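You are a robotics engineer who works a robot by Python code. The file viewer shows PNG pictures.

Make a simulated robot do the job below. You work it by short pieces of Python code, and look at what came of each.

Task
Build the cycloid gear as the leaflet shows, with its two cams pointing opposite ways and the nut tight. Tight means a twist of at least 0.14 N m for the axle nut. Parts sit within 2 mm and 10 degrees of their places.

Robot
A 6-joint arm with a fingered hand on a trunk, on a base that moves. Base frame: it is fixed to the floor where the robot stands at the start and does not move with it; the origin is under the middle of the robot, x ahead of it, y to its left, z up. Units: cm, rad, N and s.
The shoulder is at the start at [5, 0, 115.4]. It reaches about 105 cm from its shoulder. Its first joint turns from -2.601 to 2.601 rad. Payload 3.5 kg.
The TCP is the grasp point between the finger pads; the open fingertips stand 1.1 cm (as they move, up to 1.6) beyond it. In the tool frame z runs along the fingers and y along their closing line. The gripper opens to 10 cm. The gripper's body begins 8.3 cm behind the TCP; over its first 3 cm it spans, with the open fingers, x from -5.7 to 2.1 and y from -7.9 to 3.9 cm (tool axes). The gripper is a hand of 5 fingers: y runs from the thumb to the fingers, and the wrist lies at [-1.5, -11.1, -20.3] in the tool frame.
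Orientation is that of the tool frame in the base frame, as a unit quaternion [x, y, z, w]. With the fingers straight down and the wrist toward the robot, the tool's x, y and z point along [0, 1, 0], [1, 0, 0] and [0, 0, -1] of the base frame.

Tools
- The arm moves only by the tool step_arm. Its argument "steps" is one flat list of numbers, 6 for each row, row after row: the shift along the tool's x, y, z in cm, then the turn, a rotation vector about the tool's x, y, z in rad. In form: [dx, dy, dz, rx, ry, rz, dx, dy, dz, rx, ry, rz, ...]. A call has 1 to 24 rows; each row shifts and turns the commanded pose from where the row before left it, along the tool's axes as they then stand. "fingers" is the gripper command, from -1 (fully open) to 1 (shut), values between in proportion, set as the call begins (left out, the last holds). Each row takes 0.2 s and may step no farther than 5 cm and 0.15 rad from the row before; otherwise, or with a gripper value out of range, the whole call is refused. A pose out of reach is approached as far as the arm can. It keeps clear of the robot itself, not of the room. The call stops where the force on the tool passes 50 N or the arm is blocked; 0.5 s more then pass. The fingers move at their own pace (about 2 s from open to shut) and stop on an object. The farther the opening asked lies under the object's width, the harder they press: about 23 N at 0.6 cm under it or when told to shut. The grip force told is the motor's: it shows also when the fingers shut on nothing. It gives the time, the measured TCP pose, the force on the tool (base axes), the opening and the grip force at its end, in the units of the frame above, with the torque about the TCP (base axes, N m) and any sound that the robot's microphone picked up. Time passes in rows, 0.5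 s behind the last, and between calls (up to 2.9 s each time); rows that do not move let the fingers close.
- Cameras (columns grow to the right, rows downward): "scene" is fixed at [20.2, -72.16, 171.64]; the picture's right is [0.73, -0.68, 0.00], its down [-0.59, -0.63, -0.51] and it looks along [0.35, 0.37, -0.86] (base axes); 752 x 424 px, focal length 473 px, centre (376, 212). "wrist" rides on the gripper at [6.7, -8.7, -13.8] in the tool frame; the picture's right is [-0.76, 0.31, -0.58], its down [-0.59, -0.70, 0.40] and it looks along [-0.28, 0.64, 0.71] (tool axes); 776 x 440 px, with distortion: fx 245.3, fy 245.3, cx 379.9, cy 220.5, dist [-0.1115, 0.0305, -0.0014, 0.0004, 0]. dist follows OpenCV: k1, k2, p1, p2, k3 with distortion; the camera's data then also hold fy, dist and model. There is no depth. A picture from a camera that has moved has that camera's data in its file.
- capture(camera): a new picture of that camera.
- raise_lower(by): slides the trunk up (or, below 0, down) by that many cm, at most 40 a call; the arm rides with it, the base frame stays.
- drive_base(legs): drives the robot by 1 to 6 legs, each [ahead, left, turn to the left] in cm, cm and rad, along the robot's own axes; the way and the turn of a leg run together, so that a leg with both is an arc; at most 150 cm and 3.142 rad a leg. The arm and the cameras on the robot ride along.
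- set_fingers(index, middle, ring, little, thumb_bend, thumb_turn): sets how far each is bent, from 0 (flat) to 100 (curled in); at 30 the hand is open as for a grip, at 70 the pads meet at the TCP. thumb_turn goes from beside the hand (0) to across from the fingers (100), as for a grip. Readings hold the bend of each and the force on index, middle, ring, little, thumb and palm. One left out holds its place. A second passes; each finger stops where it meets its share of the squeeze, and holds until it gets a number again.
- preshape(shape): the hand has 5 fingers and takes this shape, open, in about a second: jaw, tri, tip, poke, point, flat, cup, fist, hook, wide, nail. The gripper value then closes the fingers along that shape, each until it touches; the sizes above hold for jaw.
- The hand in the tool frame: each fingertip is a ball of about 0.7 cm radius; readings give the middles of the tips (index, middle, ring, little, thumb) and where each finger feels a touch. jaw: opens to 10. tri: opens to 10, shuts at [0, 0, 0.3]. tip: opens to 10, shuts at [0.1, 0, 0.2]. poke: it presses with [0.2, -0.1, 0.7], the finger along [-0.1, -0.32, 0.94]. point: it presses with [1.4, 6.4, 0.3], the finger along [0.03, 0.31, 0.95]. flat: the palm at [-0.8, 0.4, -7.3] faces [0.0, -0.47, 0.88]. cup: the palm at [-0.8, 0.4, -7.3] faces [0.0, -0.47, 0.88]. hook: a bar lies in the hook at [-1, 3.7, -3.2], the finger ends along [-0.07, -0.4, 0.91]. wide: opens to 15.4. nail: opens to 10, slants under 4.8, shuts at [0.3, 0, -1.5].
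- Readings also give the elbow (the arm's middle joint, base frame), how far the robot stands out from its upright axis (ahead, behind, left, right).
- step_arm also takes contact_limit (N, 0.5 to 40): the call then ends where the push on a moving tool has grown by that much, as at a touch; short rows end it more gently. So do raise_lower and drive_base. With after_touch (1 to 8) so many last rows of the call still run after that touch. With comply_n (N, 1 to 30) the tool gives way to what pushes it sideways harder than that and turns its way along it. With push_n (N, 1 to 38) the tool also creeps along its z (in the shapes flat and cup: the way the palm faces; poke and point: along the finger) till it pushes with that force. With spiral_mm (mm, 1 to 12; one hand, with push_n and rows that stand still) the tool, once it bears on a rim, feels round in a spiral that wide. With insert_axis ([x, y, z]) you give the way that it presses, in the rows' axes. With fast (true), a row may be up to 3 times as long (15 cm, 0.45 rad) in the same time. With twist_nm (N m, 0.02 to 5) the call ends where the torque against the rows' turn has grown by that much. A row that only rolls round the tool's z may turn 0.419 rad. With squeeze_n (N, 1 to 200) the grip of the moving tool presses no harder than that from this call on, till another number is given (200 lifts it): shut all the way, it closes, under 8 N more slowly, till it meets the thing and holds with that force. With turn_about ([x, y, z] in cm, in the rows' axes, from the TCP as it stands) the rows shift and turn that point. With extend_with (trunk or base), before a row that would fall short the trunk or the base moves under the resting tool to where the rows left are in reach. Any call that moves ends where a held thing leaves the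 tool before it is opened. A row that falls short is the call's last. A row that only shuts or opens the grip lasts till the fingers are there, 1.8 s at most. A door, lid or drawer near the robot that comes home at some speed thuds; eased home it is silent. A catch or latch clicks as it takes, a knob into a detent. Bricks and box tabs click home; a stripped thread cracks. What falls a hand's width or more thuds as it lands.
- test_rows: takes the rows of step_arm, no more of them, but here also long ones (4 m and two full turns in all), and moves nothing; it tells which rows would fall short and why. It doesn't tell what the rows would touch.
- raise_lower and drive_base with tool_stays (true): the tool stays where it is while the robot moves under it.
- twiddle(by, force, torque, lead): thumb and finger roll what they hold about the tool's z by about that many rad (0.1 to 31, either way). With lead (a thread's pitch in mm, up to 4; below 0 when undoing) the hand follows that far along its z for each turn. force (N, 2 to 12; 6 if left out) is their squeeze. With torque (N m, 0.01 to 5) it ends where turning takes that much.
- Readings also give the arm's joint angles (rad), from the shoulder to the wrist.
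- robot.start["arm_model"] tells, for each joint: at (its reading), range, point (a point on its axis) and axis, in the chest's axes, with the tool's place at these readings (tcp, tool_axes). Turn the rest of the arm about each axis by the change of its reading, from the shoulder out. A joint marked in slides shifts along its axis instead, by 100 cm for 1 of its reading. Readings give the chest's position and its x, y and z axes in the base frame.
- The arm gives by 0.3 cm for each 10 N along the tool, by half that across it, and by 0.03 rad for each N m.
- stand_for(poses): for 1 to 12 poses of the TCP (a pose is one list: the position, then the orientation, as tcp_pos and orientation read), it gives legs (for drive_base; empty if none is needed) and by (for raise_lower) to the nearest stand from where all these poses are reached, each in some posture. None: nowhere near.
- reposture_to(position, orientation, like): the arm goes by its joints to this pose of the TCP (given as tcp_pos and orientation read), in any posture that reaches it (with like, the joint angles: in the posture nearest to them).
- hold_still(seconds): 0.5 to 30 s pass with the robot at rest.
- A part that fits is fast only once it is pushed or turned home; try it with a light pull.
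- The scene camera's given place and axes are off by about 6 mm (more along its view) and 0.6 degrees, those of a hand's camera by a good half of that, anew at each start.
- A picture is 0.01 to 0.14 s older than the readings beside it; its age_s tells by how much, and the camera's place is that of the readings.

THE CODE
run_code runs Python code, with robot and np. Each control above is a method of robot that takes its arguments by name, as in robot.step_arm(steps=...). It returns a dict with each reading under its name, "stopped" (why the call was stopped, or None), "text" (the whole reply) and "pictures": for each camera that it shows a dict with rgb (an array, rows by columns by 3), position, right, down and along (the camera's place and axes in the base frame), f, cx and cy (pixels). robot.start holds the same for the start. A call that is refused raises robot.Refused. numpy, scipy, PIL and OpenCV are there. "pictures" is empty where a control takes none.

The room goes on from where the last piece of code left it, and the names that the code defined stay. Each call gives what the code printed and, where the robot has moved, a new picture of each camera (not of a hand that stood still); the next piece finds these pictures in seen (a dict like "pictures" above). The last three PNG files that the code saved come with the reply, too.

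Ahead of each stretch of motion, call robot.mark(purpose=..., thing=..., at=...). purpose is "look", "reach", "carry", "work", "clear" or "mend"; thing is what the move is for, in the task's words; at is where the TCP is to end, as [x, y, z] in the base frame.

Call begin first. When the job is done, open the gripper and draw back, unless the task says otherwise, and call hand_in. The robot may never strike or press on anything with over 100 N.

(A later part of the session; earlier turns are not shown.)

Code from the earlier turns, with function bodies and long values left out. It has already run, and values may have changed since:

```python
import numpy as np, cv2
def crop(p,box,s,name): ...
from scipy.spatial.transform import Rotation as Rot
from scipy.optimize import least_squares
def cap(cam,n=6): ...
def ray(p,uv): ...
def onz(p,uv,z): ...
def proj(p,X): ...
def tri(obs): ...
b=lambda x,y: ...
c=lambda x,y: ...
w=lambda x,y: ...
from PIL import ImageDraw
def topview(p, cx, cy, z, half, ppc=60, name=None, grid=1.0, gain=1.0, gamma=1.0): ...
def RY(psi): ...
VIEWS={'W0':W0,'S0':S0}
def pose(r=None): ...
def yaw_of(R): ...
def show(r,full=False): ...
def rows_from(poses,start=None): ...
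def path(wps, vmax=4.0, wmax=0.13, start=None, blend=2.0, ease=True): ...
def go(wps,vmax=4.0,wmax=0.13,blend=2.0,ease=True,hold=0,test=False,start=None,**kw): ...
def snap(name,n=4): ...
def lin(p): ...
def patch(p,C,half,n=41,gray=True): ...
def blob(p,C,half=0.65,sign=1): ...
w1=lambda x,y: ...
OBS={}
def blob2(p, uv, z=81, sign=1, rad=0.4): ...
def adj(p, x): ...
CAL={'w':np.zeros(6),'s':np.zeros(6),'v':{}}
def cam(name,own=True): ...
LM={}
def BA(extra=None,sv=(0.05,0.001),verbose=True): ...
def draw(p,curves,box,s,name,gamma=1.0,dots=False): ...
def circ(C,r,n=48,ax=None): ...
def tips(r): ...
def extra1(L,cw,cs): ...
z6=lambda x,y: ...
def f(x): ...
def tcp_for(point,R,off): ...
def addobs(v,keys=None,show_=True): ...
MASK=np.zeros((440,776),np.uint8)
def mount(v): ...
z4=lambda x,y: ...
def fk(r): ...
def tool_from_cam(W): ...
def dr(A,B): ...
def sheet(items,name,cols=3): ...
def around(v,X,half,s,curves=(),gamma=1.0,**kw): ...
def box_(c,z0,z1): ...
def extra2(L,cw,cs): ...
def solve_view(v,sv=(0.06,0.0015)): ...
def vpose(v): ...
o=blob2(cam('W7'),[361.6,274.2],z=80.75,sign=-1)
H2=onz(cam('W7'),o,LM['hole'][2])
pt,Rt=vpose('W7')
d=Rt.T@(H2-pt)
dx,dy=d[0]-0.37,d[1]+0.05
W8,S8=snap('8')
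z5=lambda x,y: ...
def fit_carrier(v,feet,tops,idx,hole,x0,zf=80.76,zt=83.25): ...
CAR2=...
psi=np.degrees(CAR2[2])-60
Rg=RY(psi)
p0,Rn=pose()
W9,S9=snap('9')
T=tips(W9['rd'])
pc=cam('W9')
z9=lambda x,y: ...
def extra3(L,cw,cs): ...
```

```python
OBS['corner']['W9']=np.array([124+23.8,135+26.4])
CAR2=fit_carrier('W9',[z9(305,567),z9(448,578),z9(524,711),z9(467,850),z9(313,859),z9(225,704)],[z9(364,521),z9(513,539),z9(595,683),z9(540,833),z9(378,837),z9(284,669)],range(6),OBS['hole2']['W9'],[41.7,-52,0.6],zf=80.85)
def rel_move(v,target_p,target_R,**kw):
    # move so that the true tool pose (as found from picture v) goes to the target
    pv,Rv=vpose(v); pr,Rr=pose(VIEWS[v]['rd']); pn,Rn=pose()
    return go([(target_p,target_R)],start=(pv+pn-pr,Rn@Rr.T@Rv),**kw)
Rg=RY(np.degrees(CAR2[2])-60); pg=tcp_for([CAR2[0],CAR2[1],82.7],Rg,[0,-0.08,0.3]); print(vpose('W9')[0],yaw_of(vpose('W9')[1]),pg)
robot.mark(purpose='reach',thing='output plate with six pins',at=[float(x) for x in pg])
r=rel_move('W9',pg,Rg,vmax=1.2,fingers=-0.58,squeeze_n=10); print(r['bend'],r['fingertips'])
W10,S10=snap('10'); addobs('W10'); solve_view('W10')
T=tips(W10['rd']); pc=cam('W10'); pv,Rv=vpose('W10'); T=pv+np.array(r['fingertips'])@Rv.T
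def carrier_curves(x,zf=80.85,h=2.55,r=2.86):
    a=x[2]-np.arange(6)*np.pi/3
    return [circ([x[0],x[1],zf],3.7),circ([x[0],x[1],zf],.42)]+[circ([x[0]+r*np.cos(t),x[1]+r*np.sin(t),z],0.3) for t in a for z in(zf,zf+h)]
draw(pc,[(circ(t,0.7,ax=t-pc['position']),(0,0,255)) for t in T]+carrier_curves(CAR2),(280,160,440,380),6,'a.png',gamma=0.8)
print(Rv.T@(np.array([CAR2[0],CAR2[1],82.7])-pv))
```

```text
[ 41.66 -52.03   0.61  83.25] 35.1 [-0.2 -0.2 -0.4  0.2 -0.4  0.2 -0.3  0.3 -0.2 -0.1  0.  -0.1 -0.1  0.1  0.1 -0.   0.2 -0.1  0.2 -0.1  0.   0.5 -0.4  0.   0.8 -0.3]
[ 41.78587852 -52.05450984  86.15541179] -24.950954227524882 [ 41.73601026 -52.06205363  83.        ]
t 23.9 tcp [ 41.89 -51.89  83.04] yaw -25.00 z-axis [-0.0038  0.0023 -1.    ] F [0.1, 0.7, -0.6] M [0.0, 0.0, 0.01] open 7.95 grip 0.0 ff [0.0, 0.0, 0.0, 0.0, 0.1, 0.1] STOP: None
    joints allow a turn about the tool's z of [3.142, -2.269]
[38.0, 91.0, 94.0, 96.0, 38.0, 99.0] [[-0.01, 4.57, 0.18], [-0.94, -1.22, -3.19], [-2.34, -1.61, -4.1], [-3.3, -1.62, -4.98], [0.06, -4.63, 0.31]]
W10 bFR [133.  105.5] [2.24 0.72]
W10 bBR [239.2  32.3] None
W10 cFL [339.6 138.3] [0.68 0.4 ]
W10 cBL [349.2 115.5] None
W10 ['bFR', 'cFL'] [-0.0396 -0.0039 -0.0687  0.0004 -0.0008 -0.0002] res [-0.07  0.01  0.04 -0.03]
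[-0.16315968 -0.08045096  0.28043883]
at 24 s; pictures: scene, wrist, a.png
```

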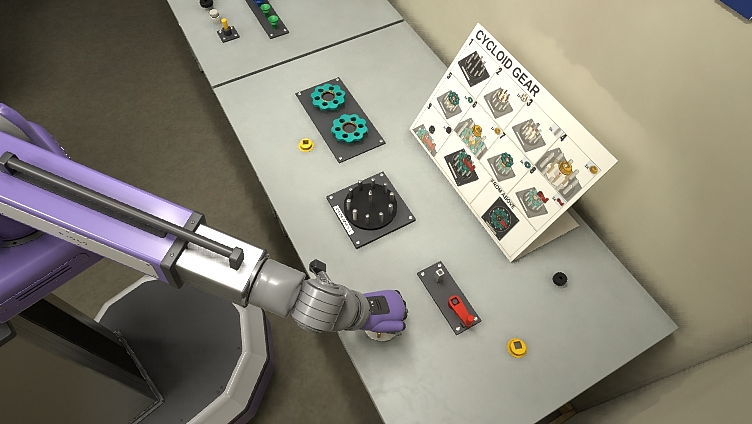

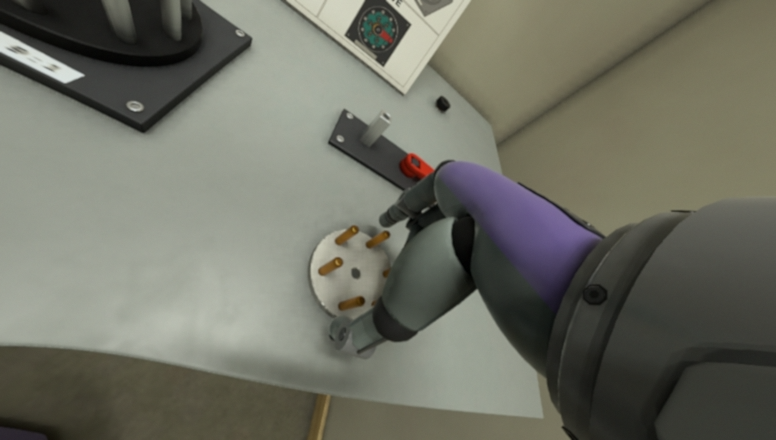

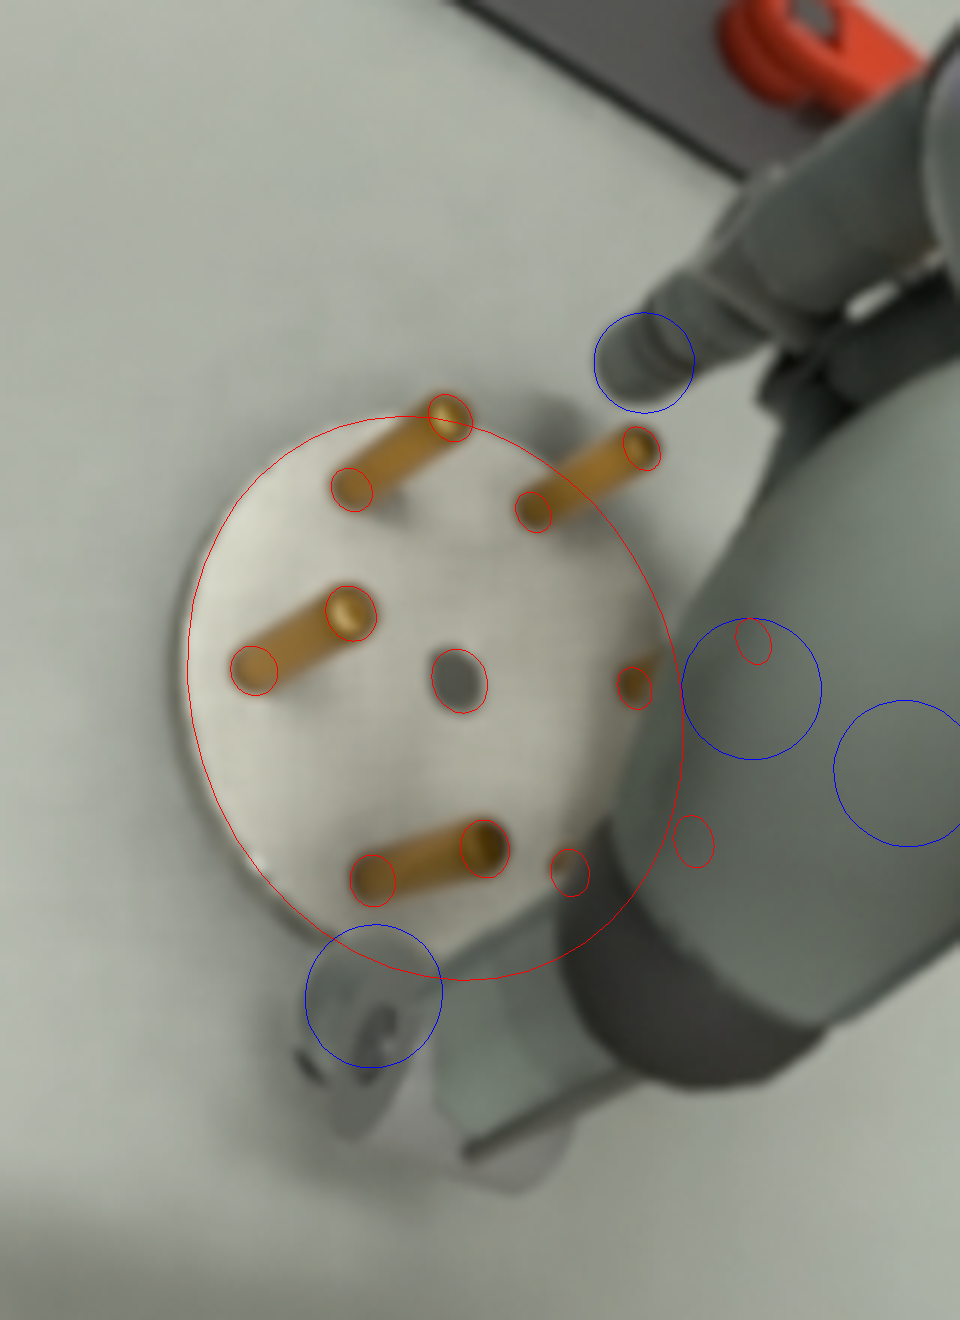

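```python
r=show(robot.step_arm(steps=[-0.18,0,0.05,0,0,0]+[0]*6*5,fingers=-0.08,squeeze_n=10),True)
W11,S11=snap('11'); addobs('W11'); solve_view('W11')
pc=cam('W11'); pv,Rv=vpose('W11'); T=pv+np.array(r['fingertips'])@Rv.T
draw(pc,[(circ(t,0.7,ax=t-pc['position']),(0,0,255)) for t in T]+carrier_curves(CAR2),(280,160,440,380),6,'a.png',gamma=0.8)
```

```text
time_s: 25.5
tcp_pos: [41.73, -52.06, 82.96]
orientation: [0.843, 0.537, -0.001, -0.002]
wrist_force: [0.2, 0.6, -0.6]
mean force: [-0.24, -0.14, 0.02]
moment: [0.04, 0.03, -0.03]
opening: 5.67
finger_force: 9.9
shape: tip
bend: [46.0, 99.0, 100.0, 100.0, 46.0, 100.0]
finger forces: [8.9, 0.0, 0.1, 0.1, 9.0, 0.1]
fingertips: [[0.02, 3.72, 0.44], [-0.84, -1.62, -4.4], [-2.2, -1.82, -5.06], [-3.18, -1.77, -6.06], [-0.01, -3.6, 0.2]]
touch: [[0.01, 3.12, -0.2], -, -, -, [0.21, -3.21, 0.34]]
joint angles: [1.079, 1.356, 0.0, 0.086, 0.483, -0.878, -0.864]
elbow: [26.6, -40.02, 105.53]
joints allow a turn about the tool's z of: [3.142, -2.269]
trunk travel left (down, up): [-64.9, 6.1]
robot x, y, heading: [-0.3, 0.32, 0.004]
stands out: [46.4, 31.0, 31.0, 58.7]
chest position: [0.03, 0.13, 115.31]
chest axes: [[1.0, 0.0, -0.0001], [0.0, 1.0, 0.0005], [0.0001, -0.0005, 1.0]]
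W11 bFR [130.1 101.2] [1.89 1.27]
W11 bBR [237.6  29.4] None
W11 cFL [338.  135.7] [1.08 0.71]
W11 cBL [347.8 113. ] [0.86 0.75]
W11 ['bFR', 'cFL', 'cBL'] [-0.0654 -0.0483 -0.0194  0.0007 -0.001   0.    ] res [ 0.02 -0.03 -0.14  0.02  0.01 -0.06]
at 26 s; pictures: scene, wrist, a.png
```

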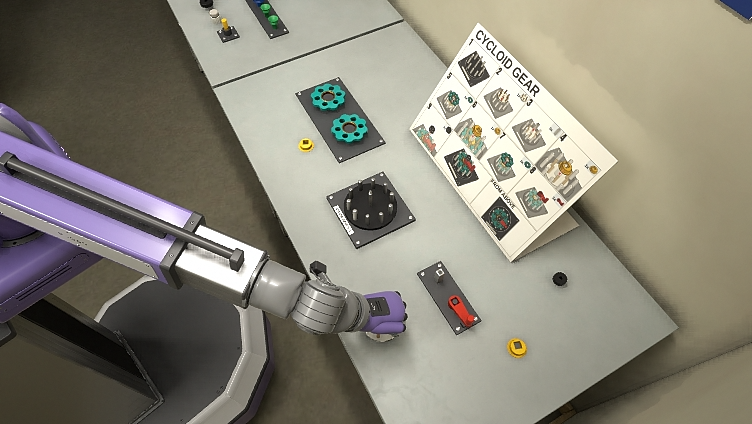

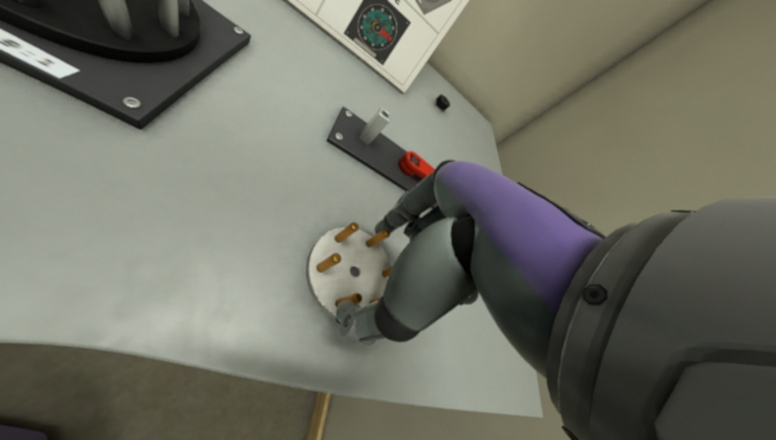

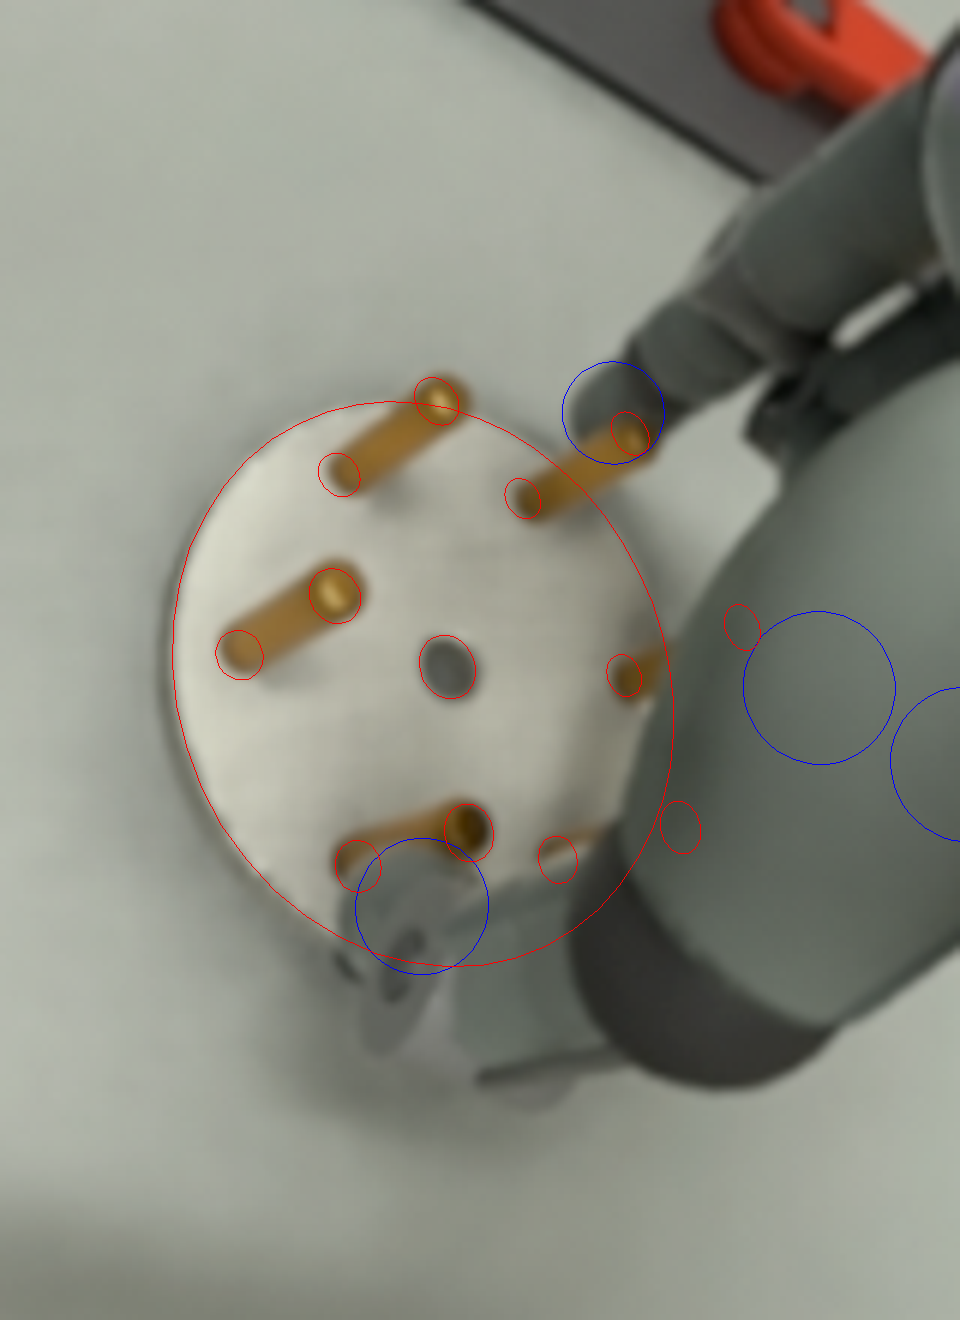

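```python
z7=lambda x,y:np.array([155+x/7,25+y/7])
pw=[z7(*u) for u in[(938,548),(1024,495),(1015,392),(925,278),(778,187),(620,152),(500,190),(492,303),(595,440),(773,535)]]
ps_=[b(*u) for u in[(606,922),(663,875),(671,803),(631,747),(558,720),(480,733),(424,777),(413,845),(450,905),(525,935)]]
def ringpts(x,z): 
    a=x[2]+np.arange(10)*np.pi/5; return np.c_[x[0]+x[3]*np.cos(a),x[1]+x[3]*np.sin(a),np.full(10,z)]
s=least_squares(lambda x:np.r_[(proj(cam('W1'),ringpts(x,x[4]))-pw).ravel(),(proj(cam('S0'),ringpts(x,x[4]))-ps_).ravel()],[57.7,-30.7,-1.8,4.7,85]); RING=s.x; print(RING,np.degrees(RING[2]),np.abs(s.fun).max())
print('screw centre',np.mean([LM[k] for k in('bFL','bFR','bBR','bBL')],0))
print('axle tip',tri([(cam('W1'),z7(812,232)),(cam('S0'),b(543,783)),(cam('W0'),w(475,292))]))
def base_curves(C=None,zb=81.7,zt=85.05,za=87.6):
    C=RING if C is None else C
    return [circ([C[0],C[1],zb],5.7)]+[circ(q,0.42) for z in(zb,zt) for q in ringpts(C,z)]+[(circ([C[0],C[1],z],r_),(0,255,0)) for z,r_ in((zb,.4),(za-1,.4),(za,.15))]
C=np.array([RING[0],RING[1],83.5])
sheet([around('W1',C,70,5,base_curves(),gamma=0.55),around('W3',C,70,5,base_curves(),gamma=0.55),around('S0',C,35,10,base_curves(),gamma=0.55),around('W9',C+[0,-2,-1.5],100,3.5,base_curves(),gamma=0.55)],'a.png',2)
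```

```text
[ 57.73751598 -30.73497687  -1.80392608   4.77147914  85.13500688] -103.35735080695461 0.5308381304127465
screw centre [ 57.66199581 -30.8226519   81.23709227]
axle tip (array([ 57.92552213, -30.58673647,  87.50633861]), [array([ 0.3, -0.4]), array([0. , 0.1]), array([-0.2,  0.2])])
at 26 s; pictures: a.png
```

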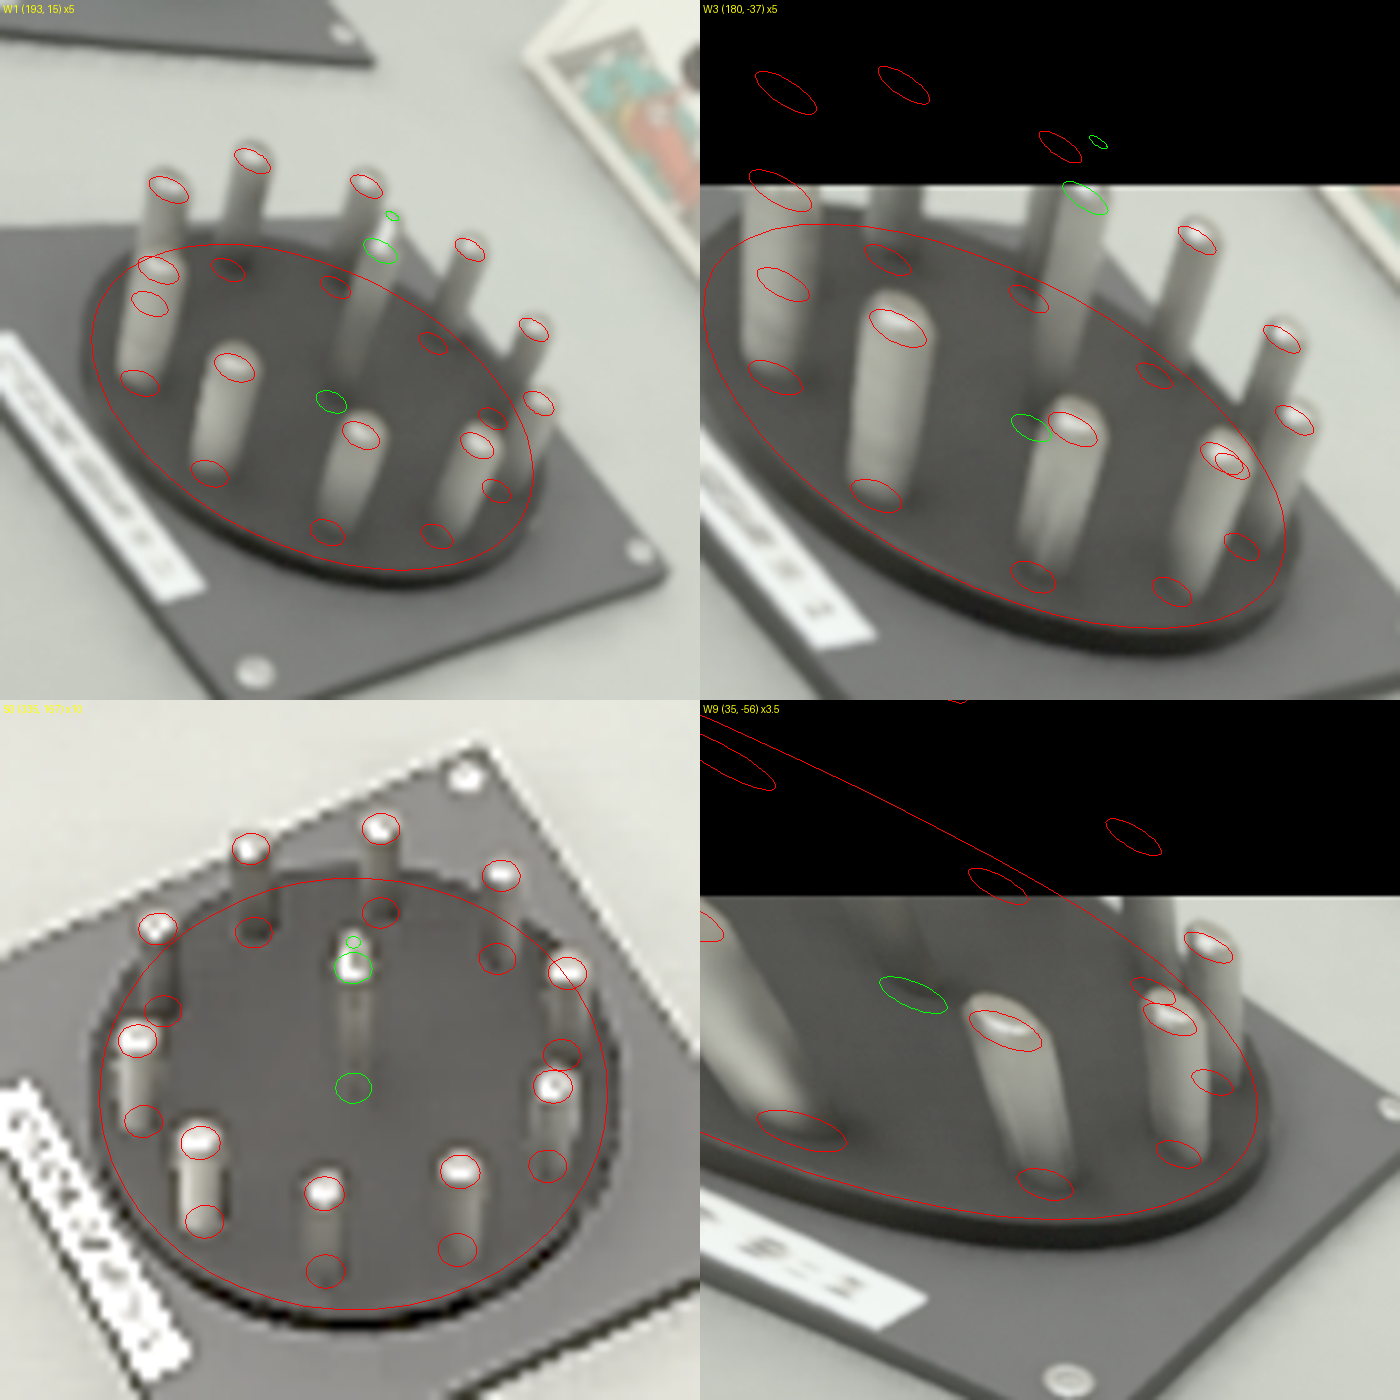

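```python
p0,Rn=pose(); Rp=RY(-42.2); AX=np.array([57.85,-30.72])
robot.mark(purpose='carry',thing='output plate onto the axle',at=[57.9,-30.7,84.8])
pa=np.r_[AX,91.6]-7*Rp[:,0]
r=go([(p0+[0,0,3.5],Rn),(pa-5*Rp[:,0]-[0,0,0.7],RY(-38)),(pa,Rp)],vmax=2.5,blend=2.0,hold=3); print(r['text'])
W12,S12=snap('12'); addobs('W12'); solve_view('W12')
draw(cam('W12'),base_curves([57.85,-30.72,RING[2],4.8],81.75),(150,130,450,380),4,'a.png',gamma=0.7)
```

```text
t 28.7 tcp [ 53.07 -35.86  91.56] yaw -41.84 z-axis [ 0.0035 -0.0028 -1.    ] F [-0.8, 0.3, -1.2] M [0.03, 0.0, -0.02] open 5.69 grip 10.1 ff [9.7, 0.0, 0.0, 0.0, 9.7, 0.0] STOP: None
    mean force [-0.1, 0.22, -0.54]
    touch [[-0.05, 3.2, -0.18], None, None, None, [0.05, -3.12, 0.32]]
    joints allow a turn about the tool's z of [2.269, -2.443]
time_s: 28.7
tcp_pos: [53.07, -35.86, 91.56]
orientation: [0.913, 0.408, 0.001, 0.002]
wrist_force: [-0.8, 0.3, -1.2]
mean force: [-0.1, 0.22, -0.54]
moment: [0.03, 0.0, -0.02]
opening: 5.69
finger_force: 10.1
shape: tip
bend: [45.0, 100.0, 100.0, 100.0, 46.0, 100.0]
finger forces: [9.7, 0.0, 0.0, 0.0, 9.7, 0.0]
fingertips: [[0.02, 3.72, 0.44], [-0.78, -1.38, -4.87], [-2.33, -1.94, -5.47], [-3.21, -1.69, -6.32], [0.0, -3.54, 0.19]]
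touch: [[-0.05, 3.2, -0.18], -, -, -, [0.05, -3.12, 0.32]]
joint angles: [0.651, 1.497, 0.0, 0.009, -0.066, -0.85, 0.108]
elbow: [35.72, -23.51, 112.65]
joints allow a turn about the tool's z of: [2.269, -2.443]
trunk travel left (down, up): [-64.9, 6.1]
robot x, y, heading: [-0.3, 0.32, 0.004]
stands out: [57.3, 31.0, 31.0, 42.0]
chest position: [0.11, 0.05, 115.39]
chest axes: [[1.0, 0.0, -0.0004], [0.0, 1.0, 0.0001], [0.0004, -0.0001, 1.0]]
W12 bFL [152.7 327.1] [ 0.05 -1.36]
W12 bFR [319.3 324.4] [-0.18 -0.84]
W12 bBR [319.7 207.8] [ 0.19 -0.59]
W12 bBL [192.4 178.1] [ 0.71 -0.63]
W12 dBR [ 79.9 104.1] [ 0.23 -1.01]
W12 ['bFL', 'bFR', 'bBR', 'bBL', 'dBR'] [-0.001   0.0517 -0.0183 -0.0005 -0.     -0.0012] res [ 0.1   0.16  0.12  0.06 -0.12 -0.02 -0.5  -0.22  0.14  0.03]
at 29 s; pictures: scene, wrist, a.png
```

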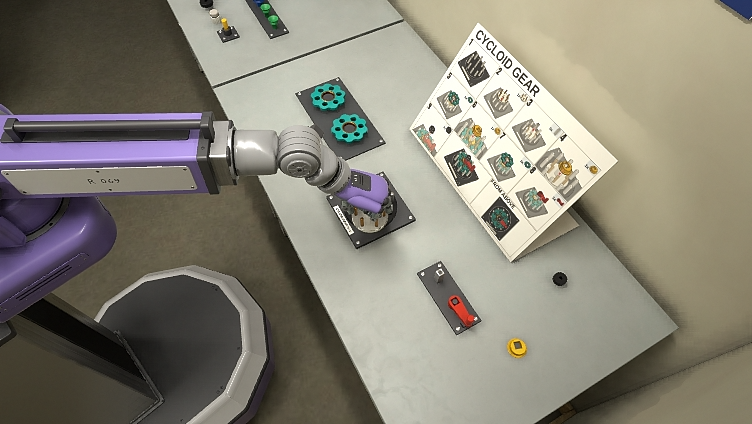

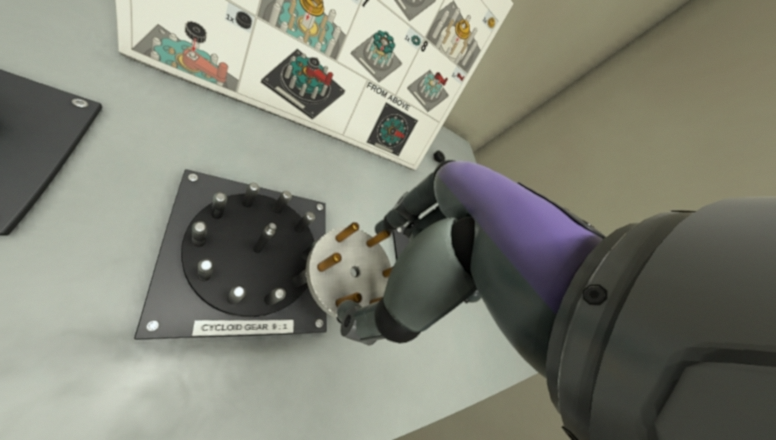

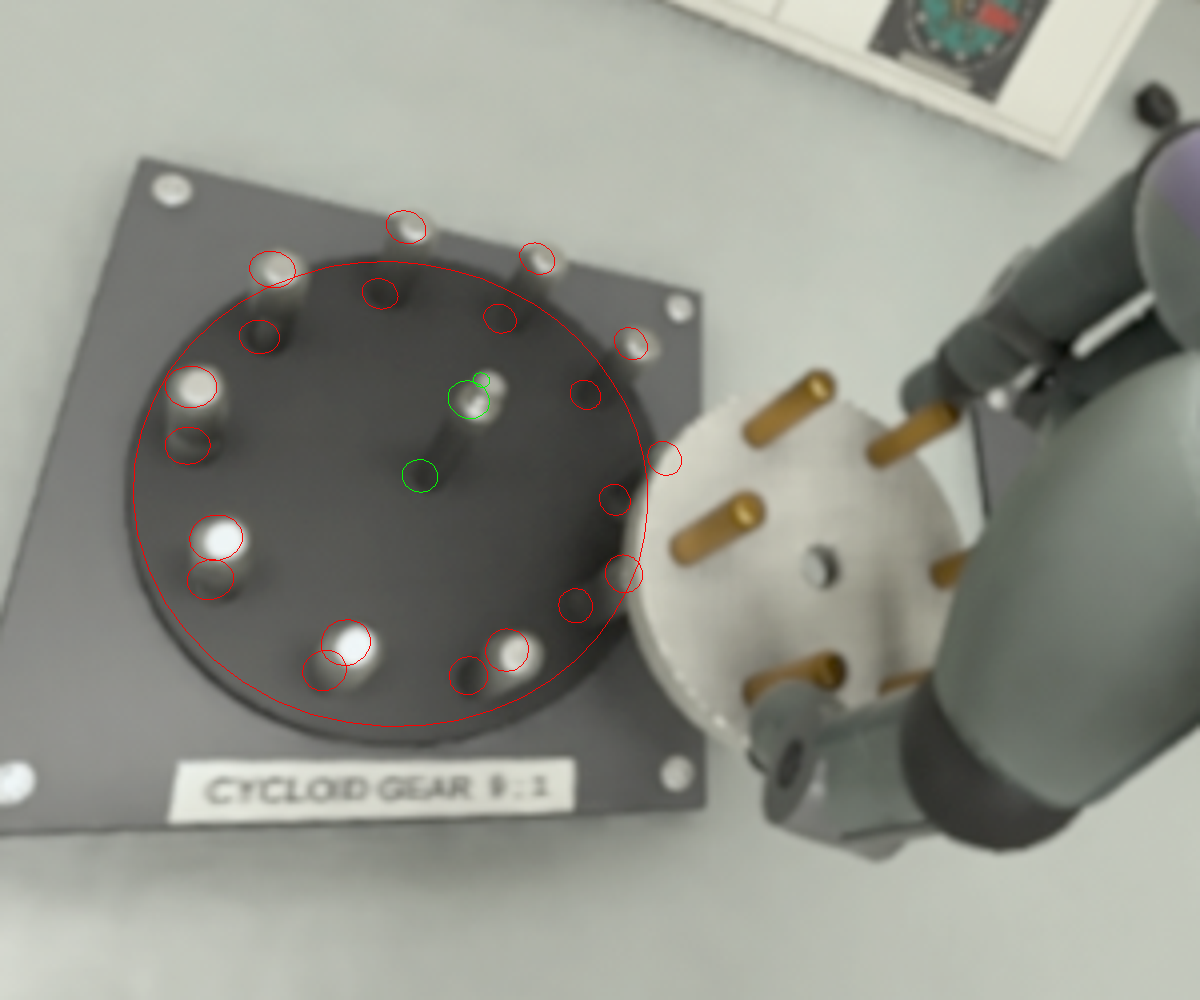

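```python
from scipy.ndimage import map_coordinates, gaussian_filter
BA(extra3,sv=(0.07,0.0015))
def feat(p,kind):
    key='f_'+kind
    if key not in p:
        I=p['rgb'].astype(np.float32); R_,G_,B_=I[...,0],I[...,1],I[...,2]
        p[key]={'gray':I.mean(2),'yellow':(R_+G_)/2-B_,'teal':(G_+B_)/2-R_,'red':R_-(G_+B_)/2,'brass':R_-B_}[kind]
    return p[key]
def edge_meas(v,P,Pn,kind,pol,w=3.0,thr=2.0,p=None):
    # P: points, Pn: points displaced outward a little. pol=+1: feature rises outward
    p=p or cam(v); u=np.atleast_2d(proj(p,P)); n=np.atleast_2d(proj(p,Pn))-u
    return edge_meas2(v,u,n,kind,pol,w,thr)
def edge_meas2(v,u,n,kind,pol,w,thr):
    n=n/np.linalg.norm(n,axis=1,keepdims=True); s=np.arange(-w-1,w+1.01,0.125); F=feat(VIEWS[v],kind); t=np.c_[-n[:,1],n[:,0]]
    pr=0
    for o in(-0.7,0,0.7):
        q=u[:,None,:]+s[None,:,None]*n[:,None,:]+o*t[:,None,:]-0.5
        pr=pr+map_coordinates(F,[q[...,1],q[...,0]],order=3,mode='nearest')/3
    g=(pr[:,8:]-pr[:,:-8]); sg=(s[8:]+s[:-8])/2; g=np.abs(g) if pol==0 else g*pol
    k=g.argmax(1); gm=g[np.arange(len(u)),k]; ok=(gm>thr)&(k>2)&(k<len(sg)-3)&(u[:,0]>4)&(u[:,1]>4)&(u[:,0]<F.shape[1]-4)&(u[:,1]<F.shape[0]-4)
    wt=np.clip(g-0.6*gm[:,None],0,None)*(np.abs(sg[None,:]-sg[k][:,None])<1.6); d=(wt*sg).sum(1)/(wt.sum(1)+1e-9)
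    return u+d[:,None]*n,n,ok,gm
def efit(model,x0,views,prior=None,ws=(3,2,1.5),sig=0.3,verbose=True,camfn=None):
    # model(x,p,v) -> list of dict(P,T(angent pts),O(utward pts),kind,pol,keep,thr)
    x=np.array(x0,float); camfn=camfn or (lambda x,v:cams[v]); cams={v:cam(v) for v in views}
    for w_ in ws:
        M={}
        for v in views:
            p=camfn(x,v); M[v]=[]
            for e in model(x,p,v):
                u=np.atleast_2d(proj(p,e['P'])); t=np.atleast_2d(proj(p,e['T']))-u; n=np.c_[-t[:,1],t[:,0]]
                o=np.atleast_2d(proj(p,e['O']))-u; n*=np.sign((n*o).sum(1)+1e-12)[:,None]
                m,n,ok,gm=edge_meas2(v,u,n,e['kind'],e['pol'],w_*(0.7 if v[0]=='S' else 1),e.get('thr',2.0))
                if 'keep' in e: ok&=e['keep']
                if e.get('mask',True) and 'mask' in VIEWS[v]:
                    ui=np.clip(u.astype(int),0,[VIEWS[v]['rgb'].shape[1]-1,VIEWS[v]['rgb'].shape[0]-1]); ok&=VIEWS[v]['mask'][ui[:,1],ui[:,0]]==0
                M[v].append((m,n,ok))
        def f(x):
            r=[]
            for v in views:
                p=camfn(x,v)
                for e,(m,n,ok) in zip(model(x,p,v),M[v]):
                    r.append((((np.atleast_2d(proj(p,e['P']))-m)*n).sum(1)[ok])/sig*e.get('w',1))
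            if prior: r.append(np.ravel(prior(x)))
            return np.concatenate(r)
        s=least_squares(f,x,loss='cauchy',f_scale=1.5,x_scale='jac',diff_step=None); x=s.x
    efit.M=M
    if verbose:
        sd=np.sqrt(np.diag(np.linalg.pinv(s.jac.T@s.jac))); print('x',x.round(3),'\nsd',sd.round(3),'n',len(s.fun),'med px %.2f'%(np.median(np.abs(s.fun))*sig))
    return x
def eplot(v,model,x,X,half,s,gamma=0.7,p=None):
    p=p or cam(v); im=around(p,X,half,s,[np.atleast_2d(e['P'])[e.get('keep',slice(None))] for e in model(x,p,v) if len(np.atleast_2d(e['P'])[e.get('keep',slice(None))])],gamma,dots=True)
    u0=np.round(proj(p,X)).astype(int)-half; d=ImageDraw.Draw(im); d.text((3,14),v,fill=(255,255,0))
    for m,n,ok in efit.M.get(v,[]):
        for q in (m[ok]-u0)*s: d.ellipse((q[0]-1,q[1]-1,q[0]+1,q[1]+1),fill=(0,255,255))
    return im
EZ=np.array([0,0,1.])
def e_circle(C,r,p,kind,pol,side=None,n=60,Rm=np.eye(3),**kw):
    a=np.arange(n)*2*np.pi/n; d=np.c_[np.cos(a),np.sin(a),0*a]@Rm.T; t=np.c_[-np.sin(a),np.cos(a),0*a]@Rm.T; P=np.array(C)+r*d
    e=dict(P=P,T=P+0.01*t,O=P+0.01*d,kind=kind,pol=pol,**kw); vw=p['position']-P; vw/=np.linalg.norm(vw,axis=1,keepdims=True); fc=(vw*d).sum(1)
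    k=np.ones(n,bool) if side is None else (fc>0.05 if side=='near' else fc<-0.05)
    e['keep']=k&kw.get('keep',True); return e
def e_cyl(C0,C1,r,p,kind,pol,n=6,**kw):
    C0=np.array(C0,float); C1=np.array(C1,float); ax=(C1-C0)/np.linalg.norm(C1-C0); vw=p['position']-C0; vw=vw-ax*(vw@ax); D=np.linalg.norm(vw); vw/=D; sd=np.cross(ax,vw)
    cs=min(r/D,.9); sn=np.sqrt(1-cs*cs); t=np.linspace(0,1,n)[:,None]; A=C0+t*(C1-C0); d=np.vstack([np.tile(cs*vw+sg*sn*sd,(n,1)) for sg in(1,-1)]); P=np.vstack([A,A])+r*d
    return dict(P=P,T=P+0.01*ax,O=P+0.01*d,kind=kind,pol=pol,**kw)
def e_line(A,B,out,kind,pol,n=10,**kw):
    A=np.array(A,float);B=np.array(B,float); t=((np.arange(n)+.5)/n*0.86+0.07)[:,None]; P=A+t*(B-A)
    return dict(P=P,T=P+0.01*(B-A)/np.linalg.norm(B-A),O=P+0.01*np.array(out),kind=kind,pol=pol,**kw)
def dirv(deg): a=np.radians(deg); return np.array([np.cos(a),np.sin(a),0])
def m_base(x,p,v):
    cx,cy,ang,hs,z0,z1,z2,rd,rr,rp,px,py=x; E=[]; C=np.array([cx,cy,0]); Cp=np.array([px,py,0])
    for k in range(4):
        o=dirv(ang+90*k); t=dirv(ang+90*k+90); near=(p['position']-(Cp+hs*o))@o>0
        z=z0 if near else z1; E.append(e_line(Cp+hs*(o-t)+z*EZ,Cp+hs*(o+t)+z*EZ,o,'gray',1,n=20,thr=15))
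    E.append(e_circle(C+z1*EZ,rd,p,'gray',1,'near',n=90,thr=5)); E.append(e_circle(C+z2*EZ,rd,p,'gray',1,'far',n=90,thr=4))
    for k in range(10):
        q=C+rr*dirv(ang-90+36*k); E.append(e_cyl(q+(z2+1.0)*EZ,q+(z2+3.1)*EZ,rp,p,'gray',0,n=5,thr=5))
    return E
for v in VIEWS:
    if v[0]=='W': VIEWS[v]['mask']=MASK
mk=MASK.copy(); cv2.circle(mk,(352,274),52,1,-1); VIEWS['W12']['mask']=mk
vs=['W0','W1','W3','W4','W9','W10','W12','S0']
XB=efit(m_base,[57.7,-30.8,-13.5,7.5,80.1,81.1,81.75,5.95,4.8,0.5,57.66,-30.82],vs)
C=np.array([XB[0],XB[1],82.5])
sheet([eplot('W1',m_base,XB,C,85,4),eplot('W12',m_base,XB,C,100,3.4),eplot('S0',m_base,XB,C,48,7),eplot('W9',m_base,XB,C+[0,-4,-1],110,3.1)],'a.png',2)
```

```text
S0 n 11 rms 0.07 {}
W0 n 9 rms 0.11 {}
W1 n 9 rms 0.09 {}
W10 n 2 rms 0.02 {}
W11 n 3 rms 0.05 {}
W12 n 5 rms 0.03 {}
W3 n 5 rms 0.05 {}
W4 n 6 rms 0.06 {}
W7 n 3 rms 0.06 {}
W8 n 3 rms 0.05 {}
W9 n 6 rms 0.13 {}
wrist [ 0.3498  0.2441 -0.0771  0.0004  0.007  -0.0008] +- [0.0501 0.0613 0.0988 0.002  0.002  0.0022]
scene [ 0.3845 -0.0171 -0.3711  0.0063  0.0019 -0.0133]
W0 [ 0.012  -0.0464 -0.0067  0.0003  0.0013  0.0011]
W1 [ 0.0147  0.0622 -0.0648  0.0005 -0.0006  0.0001]
W10 [-0.0327 -0.0028 -0.0556  0.0003 -0.0004 -0.0002]
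W11 [-0.0651 -0.0525 -0.0001  0.0004 -0.0007  0.0001]
W12 [-0.0029  0.0229  0.0164 -0.0001  0.     -0.0007]
W3 [ 0.0475  0.0679 -0.0371 -0.0007  0.0003  0.0002]
W4 [-0.0095  0.1542  0.0287 -0.001  -0.0001  0.0003]
W7 [-0.0222  0.0056  0.0373 -0.      0.0003 -0.0008]
W8 [-0.0215  0.0107  0.0666 -0.0003  0.0004  0.0002]
W9 [-0.0284 -0.1492  0.0083  0.0001 -0.0007  0.0001]
bFL [ 52.86 -22.92  81.17] [0.1  0.09 0.09]
bFR [ 49.75 -35.72  81.17] [0.07 0.07 0.08]
bBR [ 62.57 -38.83  81.17] [0.08 0.08 0.09]
bBL [ 65.68 -26.02  81.17] [0.11 0.1  0.09]
dFR [ 61.84 -15.51  80.74] [0.14 0.12 0.09]
dBR [ 72.74 -18.15  80.73] [0.15 0.13 0.09]
dBL [78.42  5.39 80.74] [0.23 0.21 0.09]
cFL [ 55.04 -50.15  80.73] [0.07 0.06 0.09]
cBL [ 59.11 -51.13  80.74] [0.08 0.07 0.09]
cFR [ 51.93 -62.98  80.73] [0.09 0.08 0.09]
hole [ 42.49 -51.94  80.79] [0.06 0.06 0.1 ]
corner [ 48.75 -36.38  80.13] [0.08 0.08 0.09]
hole2 [ 41.66 -52.04  80.79] [0.06 0.06 0.1 ]
x [ 57.748 -30.859 -13.604   7.45   80.154  81.047  81.973   5.943   4.814   0.497  57.683 -30.895] 
sd [0.005 0.003 0.027 0.006 0.014 0.008 0.011 0.004 0.004 0.002 0.007 0.006] n 1300 med px 0.23
at 29 s; pictures: a.png
```

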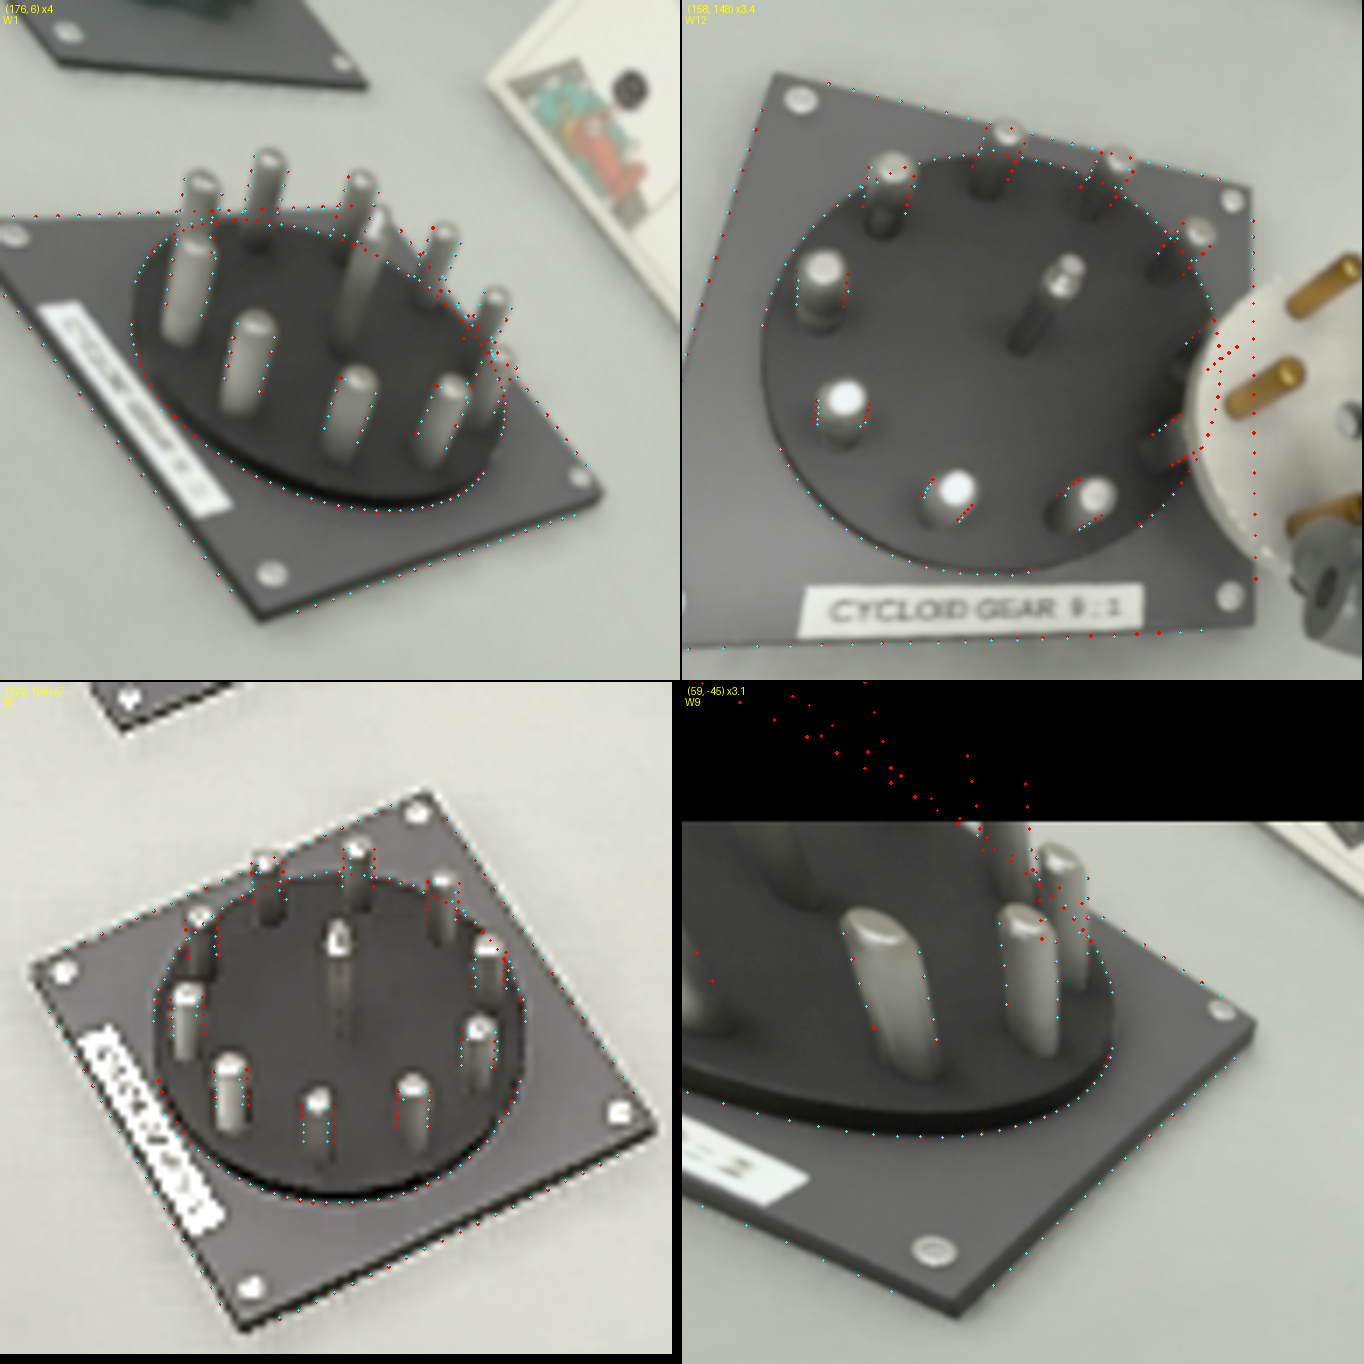

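```python
def frame(x):  # x: cx,cy,cz,yaw(deg),tiltx,tilty (rad)
    return np.array(x[:3]),Rot.from_rotvec([x[4],x[5],0]).as_matrix()@Rot.from_euler('z',x[3],degrees=True).as_matrix()
def carrier_edges(C,Rm,d,p,v):
    R_,th,rh,rp,r_=d; up=Rm[:,2]; E=[]
    E.append(e_circle(C,R_,p,'gray',-1,None,n=90,Rm=Rm,thr=4))
    E.append(e_circle(C,rh,p,'gray',1,None,n=20,Rm=Rm,thr=6))
    for k in range(6):
        q=C+rp*(Rm@dirv(60*k)); E.append(e_cyl(q+0.3*up,q+2.2*up,r_,p,'brass',-1,n=7,thr=5))
        vw=p['position']-q; 
        e=e_circle(q,r_,p,'brass',-1,'near',n=12,Rm=Rm,thr=5); E.append(e)
    return E
def m_car0(x,p,v):
    C,Rm=frame(list(x[0:2] if v in('W0','W1','W3','W4') else x[3:5])+[x[6],x[2] if v in('W0','W1','W3','W4') else x[5],0,0]); return carrier_edges(C,Rm,x[7:12],p,v)
X=efit(m_car0,[42.5,-51.93,35,41.66,-52.04,35,80.78,3.7,0.6,0.42,2.86,0.3],['W0','W1','W3','W4','W8','W9','W10'],prior=lambda x:[(x[8]-0.6)/.1]); DCAR=X[7:12]
pv,Rv=vpose('W12'); c0=pv+Rv@[0.0,0,2.15]
def m_car(x,p,v): return carrier_edges(*frame(x),DCAR,p,v)
mk=MASK.copy(); cv2.circle(mk,(349,312),14,1,-1); VIEWS['W12']['mask']=mk; VIEWS['W11']['mask']=mk
pv1,Rv1=vpose('W11'); X11=efit(m_car,[41.66,-52.04,80.78,-26,0,0],['W11']); print('W11 in tool',Rv1.T@(X11[:3]-pv1),X11[3]-yaw_of(Rv1))
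X12=efit(m_car,list(c0)+[-43,0,0],['W12']); print('W12 in tool',Rv.T@(X12[:3]-pv),X12[3]-yaw_of(Rv),Rv.T@frame(X12)[1][:,2])
print('tool from picture',pv,'read',pose()[0],'axle in tool',Rv.T@(np.array([57.74,-30.87,87.5])-pv))
sheet([eplot('W12',m_car,X12,X12[:3],60,6),around('W12',[57.74,-30.87,85.5],25,14.4,[circ([57.74,-30.87,z],r_) for z,r_ in((81.9,.4),(86.4,.4),(87.5,.3))],gamma=.6),around('W1',[57.74,-30.87,85],25,14.4,[circ([57.74,-30.87,z],r_) for z,r_ in((81.9,.4),(86.4,.4),(87.5,.3))],gamma=.6),around('W1',[57.74,-30.87,85],25,14.4,gamma=.6)],'a.png',2)
```

```text
x [ 42.498 -51.951  35.304  41.666 -52.034  34.972  80.79    3.697   0.6     0.421   2.847   0.268] 
sd [0.006 0.003 0.063 0.004 0.005 0.068 0.01  0.003 0.1   0.003 0.003 0.002] n 1195 med px 0.21
x [ 41.647 -52.096  80.815 -27.269  -0.006  -0.001] 
sd [0.019 0.024 0.049 0.147 0.007 0.005] n 128 med px 0.23
W11 in tool [ 0.03221384 -0.02586097  2.1119232 ] -2.3563807795531453
x [ 53.021 -36.017  89.428 -44.735  -0.04   -0.031] 
sd [0.014 0.031 0.053 0.127 0.009 0.005] n 116 med px 0.24
W12 in tool [0.00826331 0.04862931 2.12304159] -2.8281245129574657 [ 0.0086341  -0.04541262 -0.998931  ]
tool from picture [ 52.9733757  -35.9835704   91.55084193] read [ 53.07 -35.86  91.56] axle in tool [6.99255668 0.11434065 4.04594945]
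at 29 s; pictures: a.png
```

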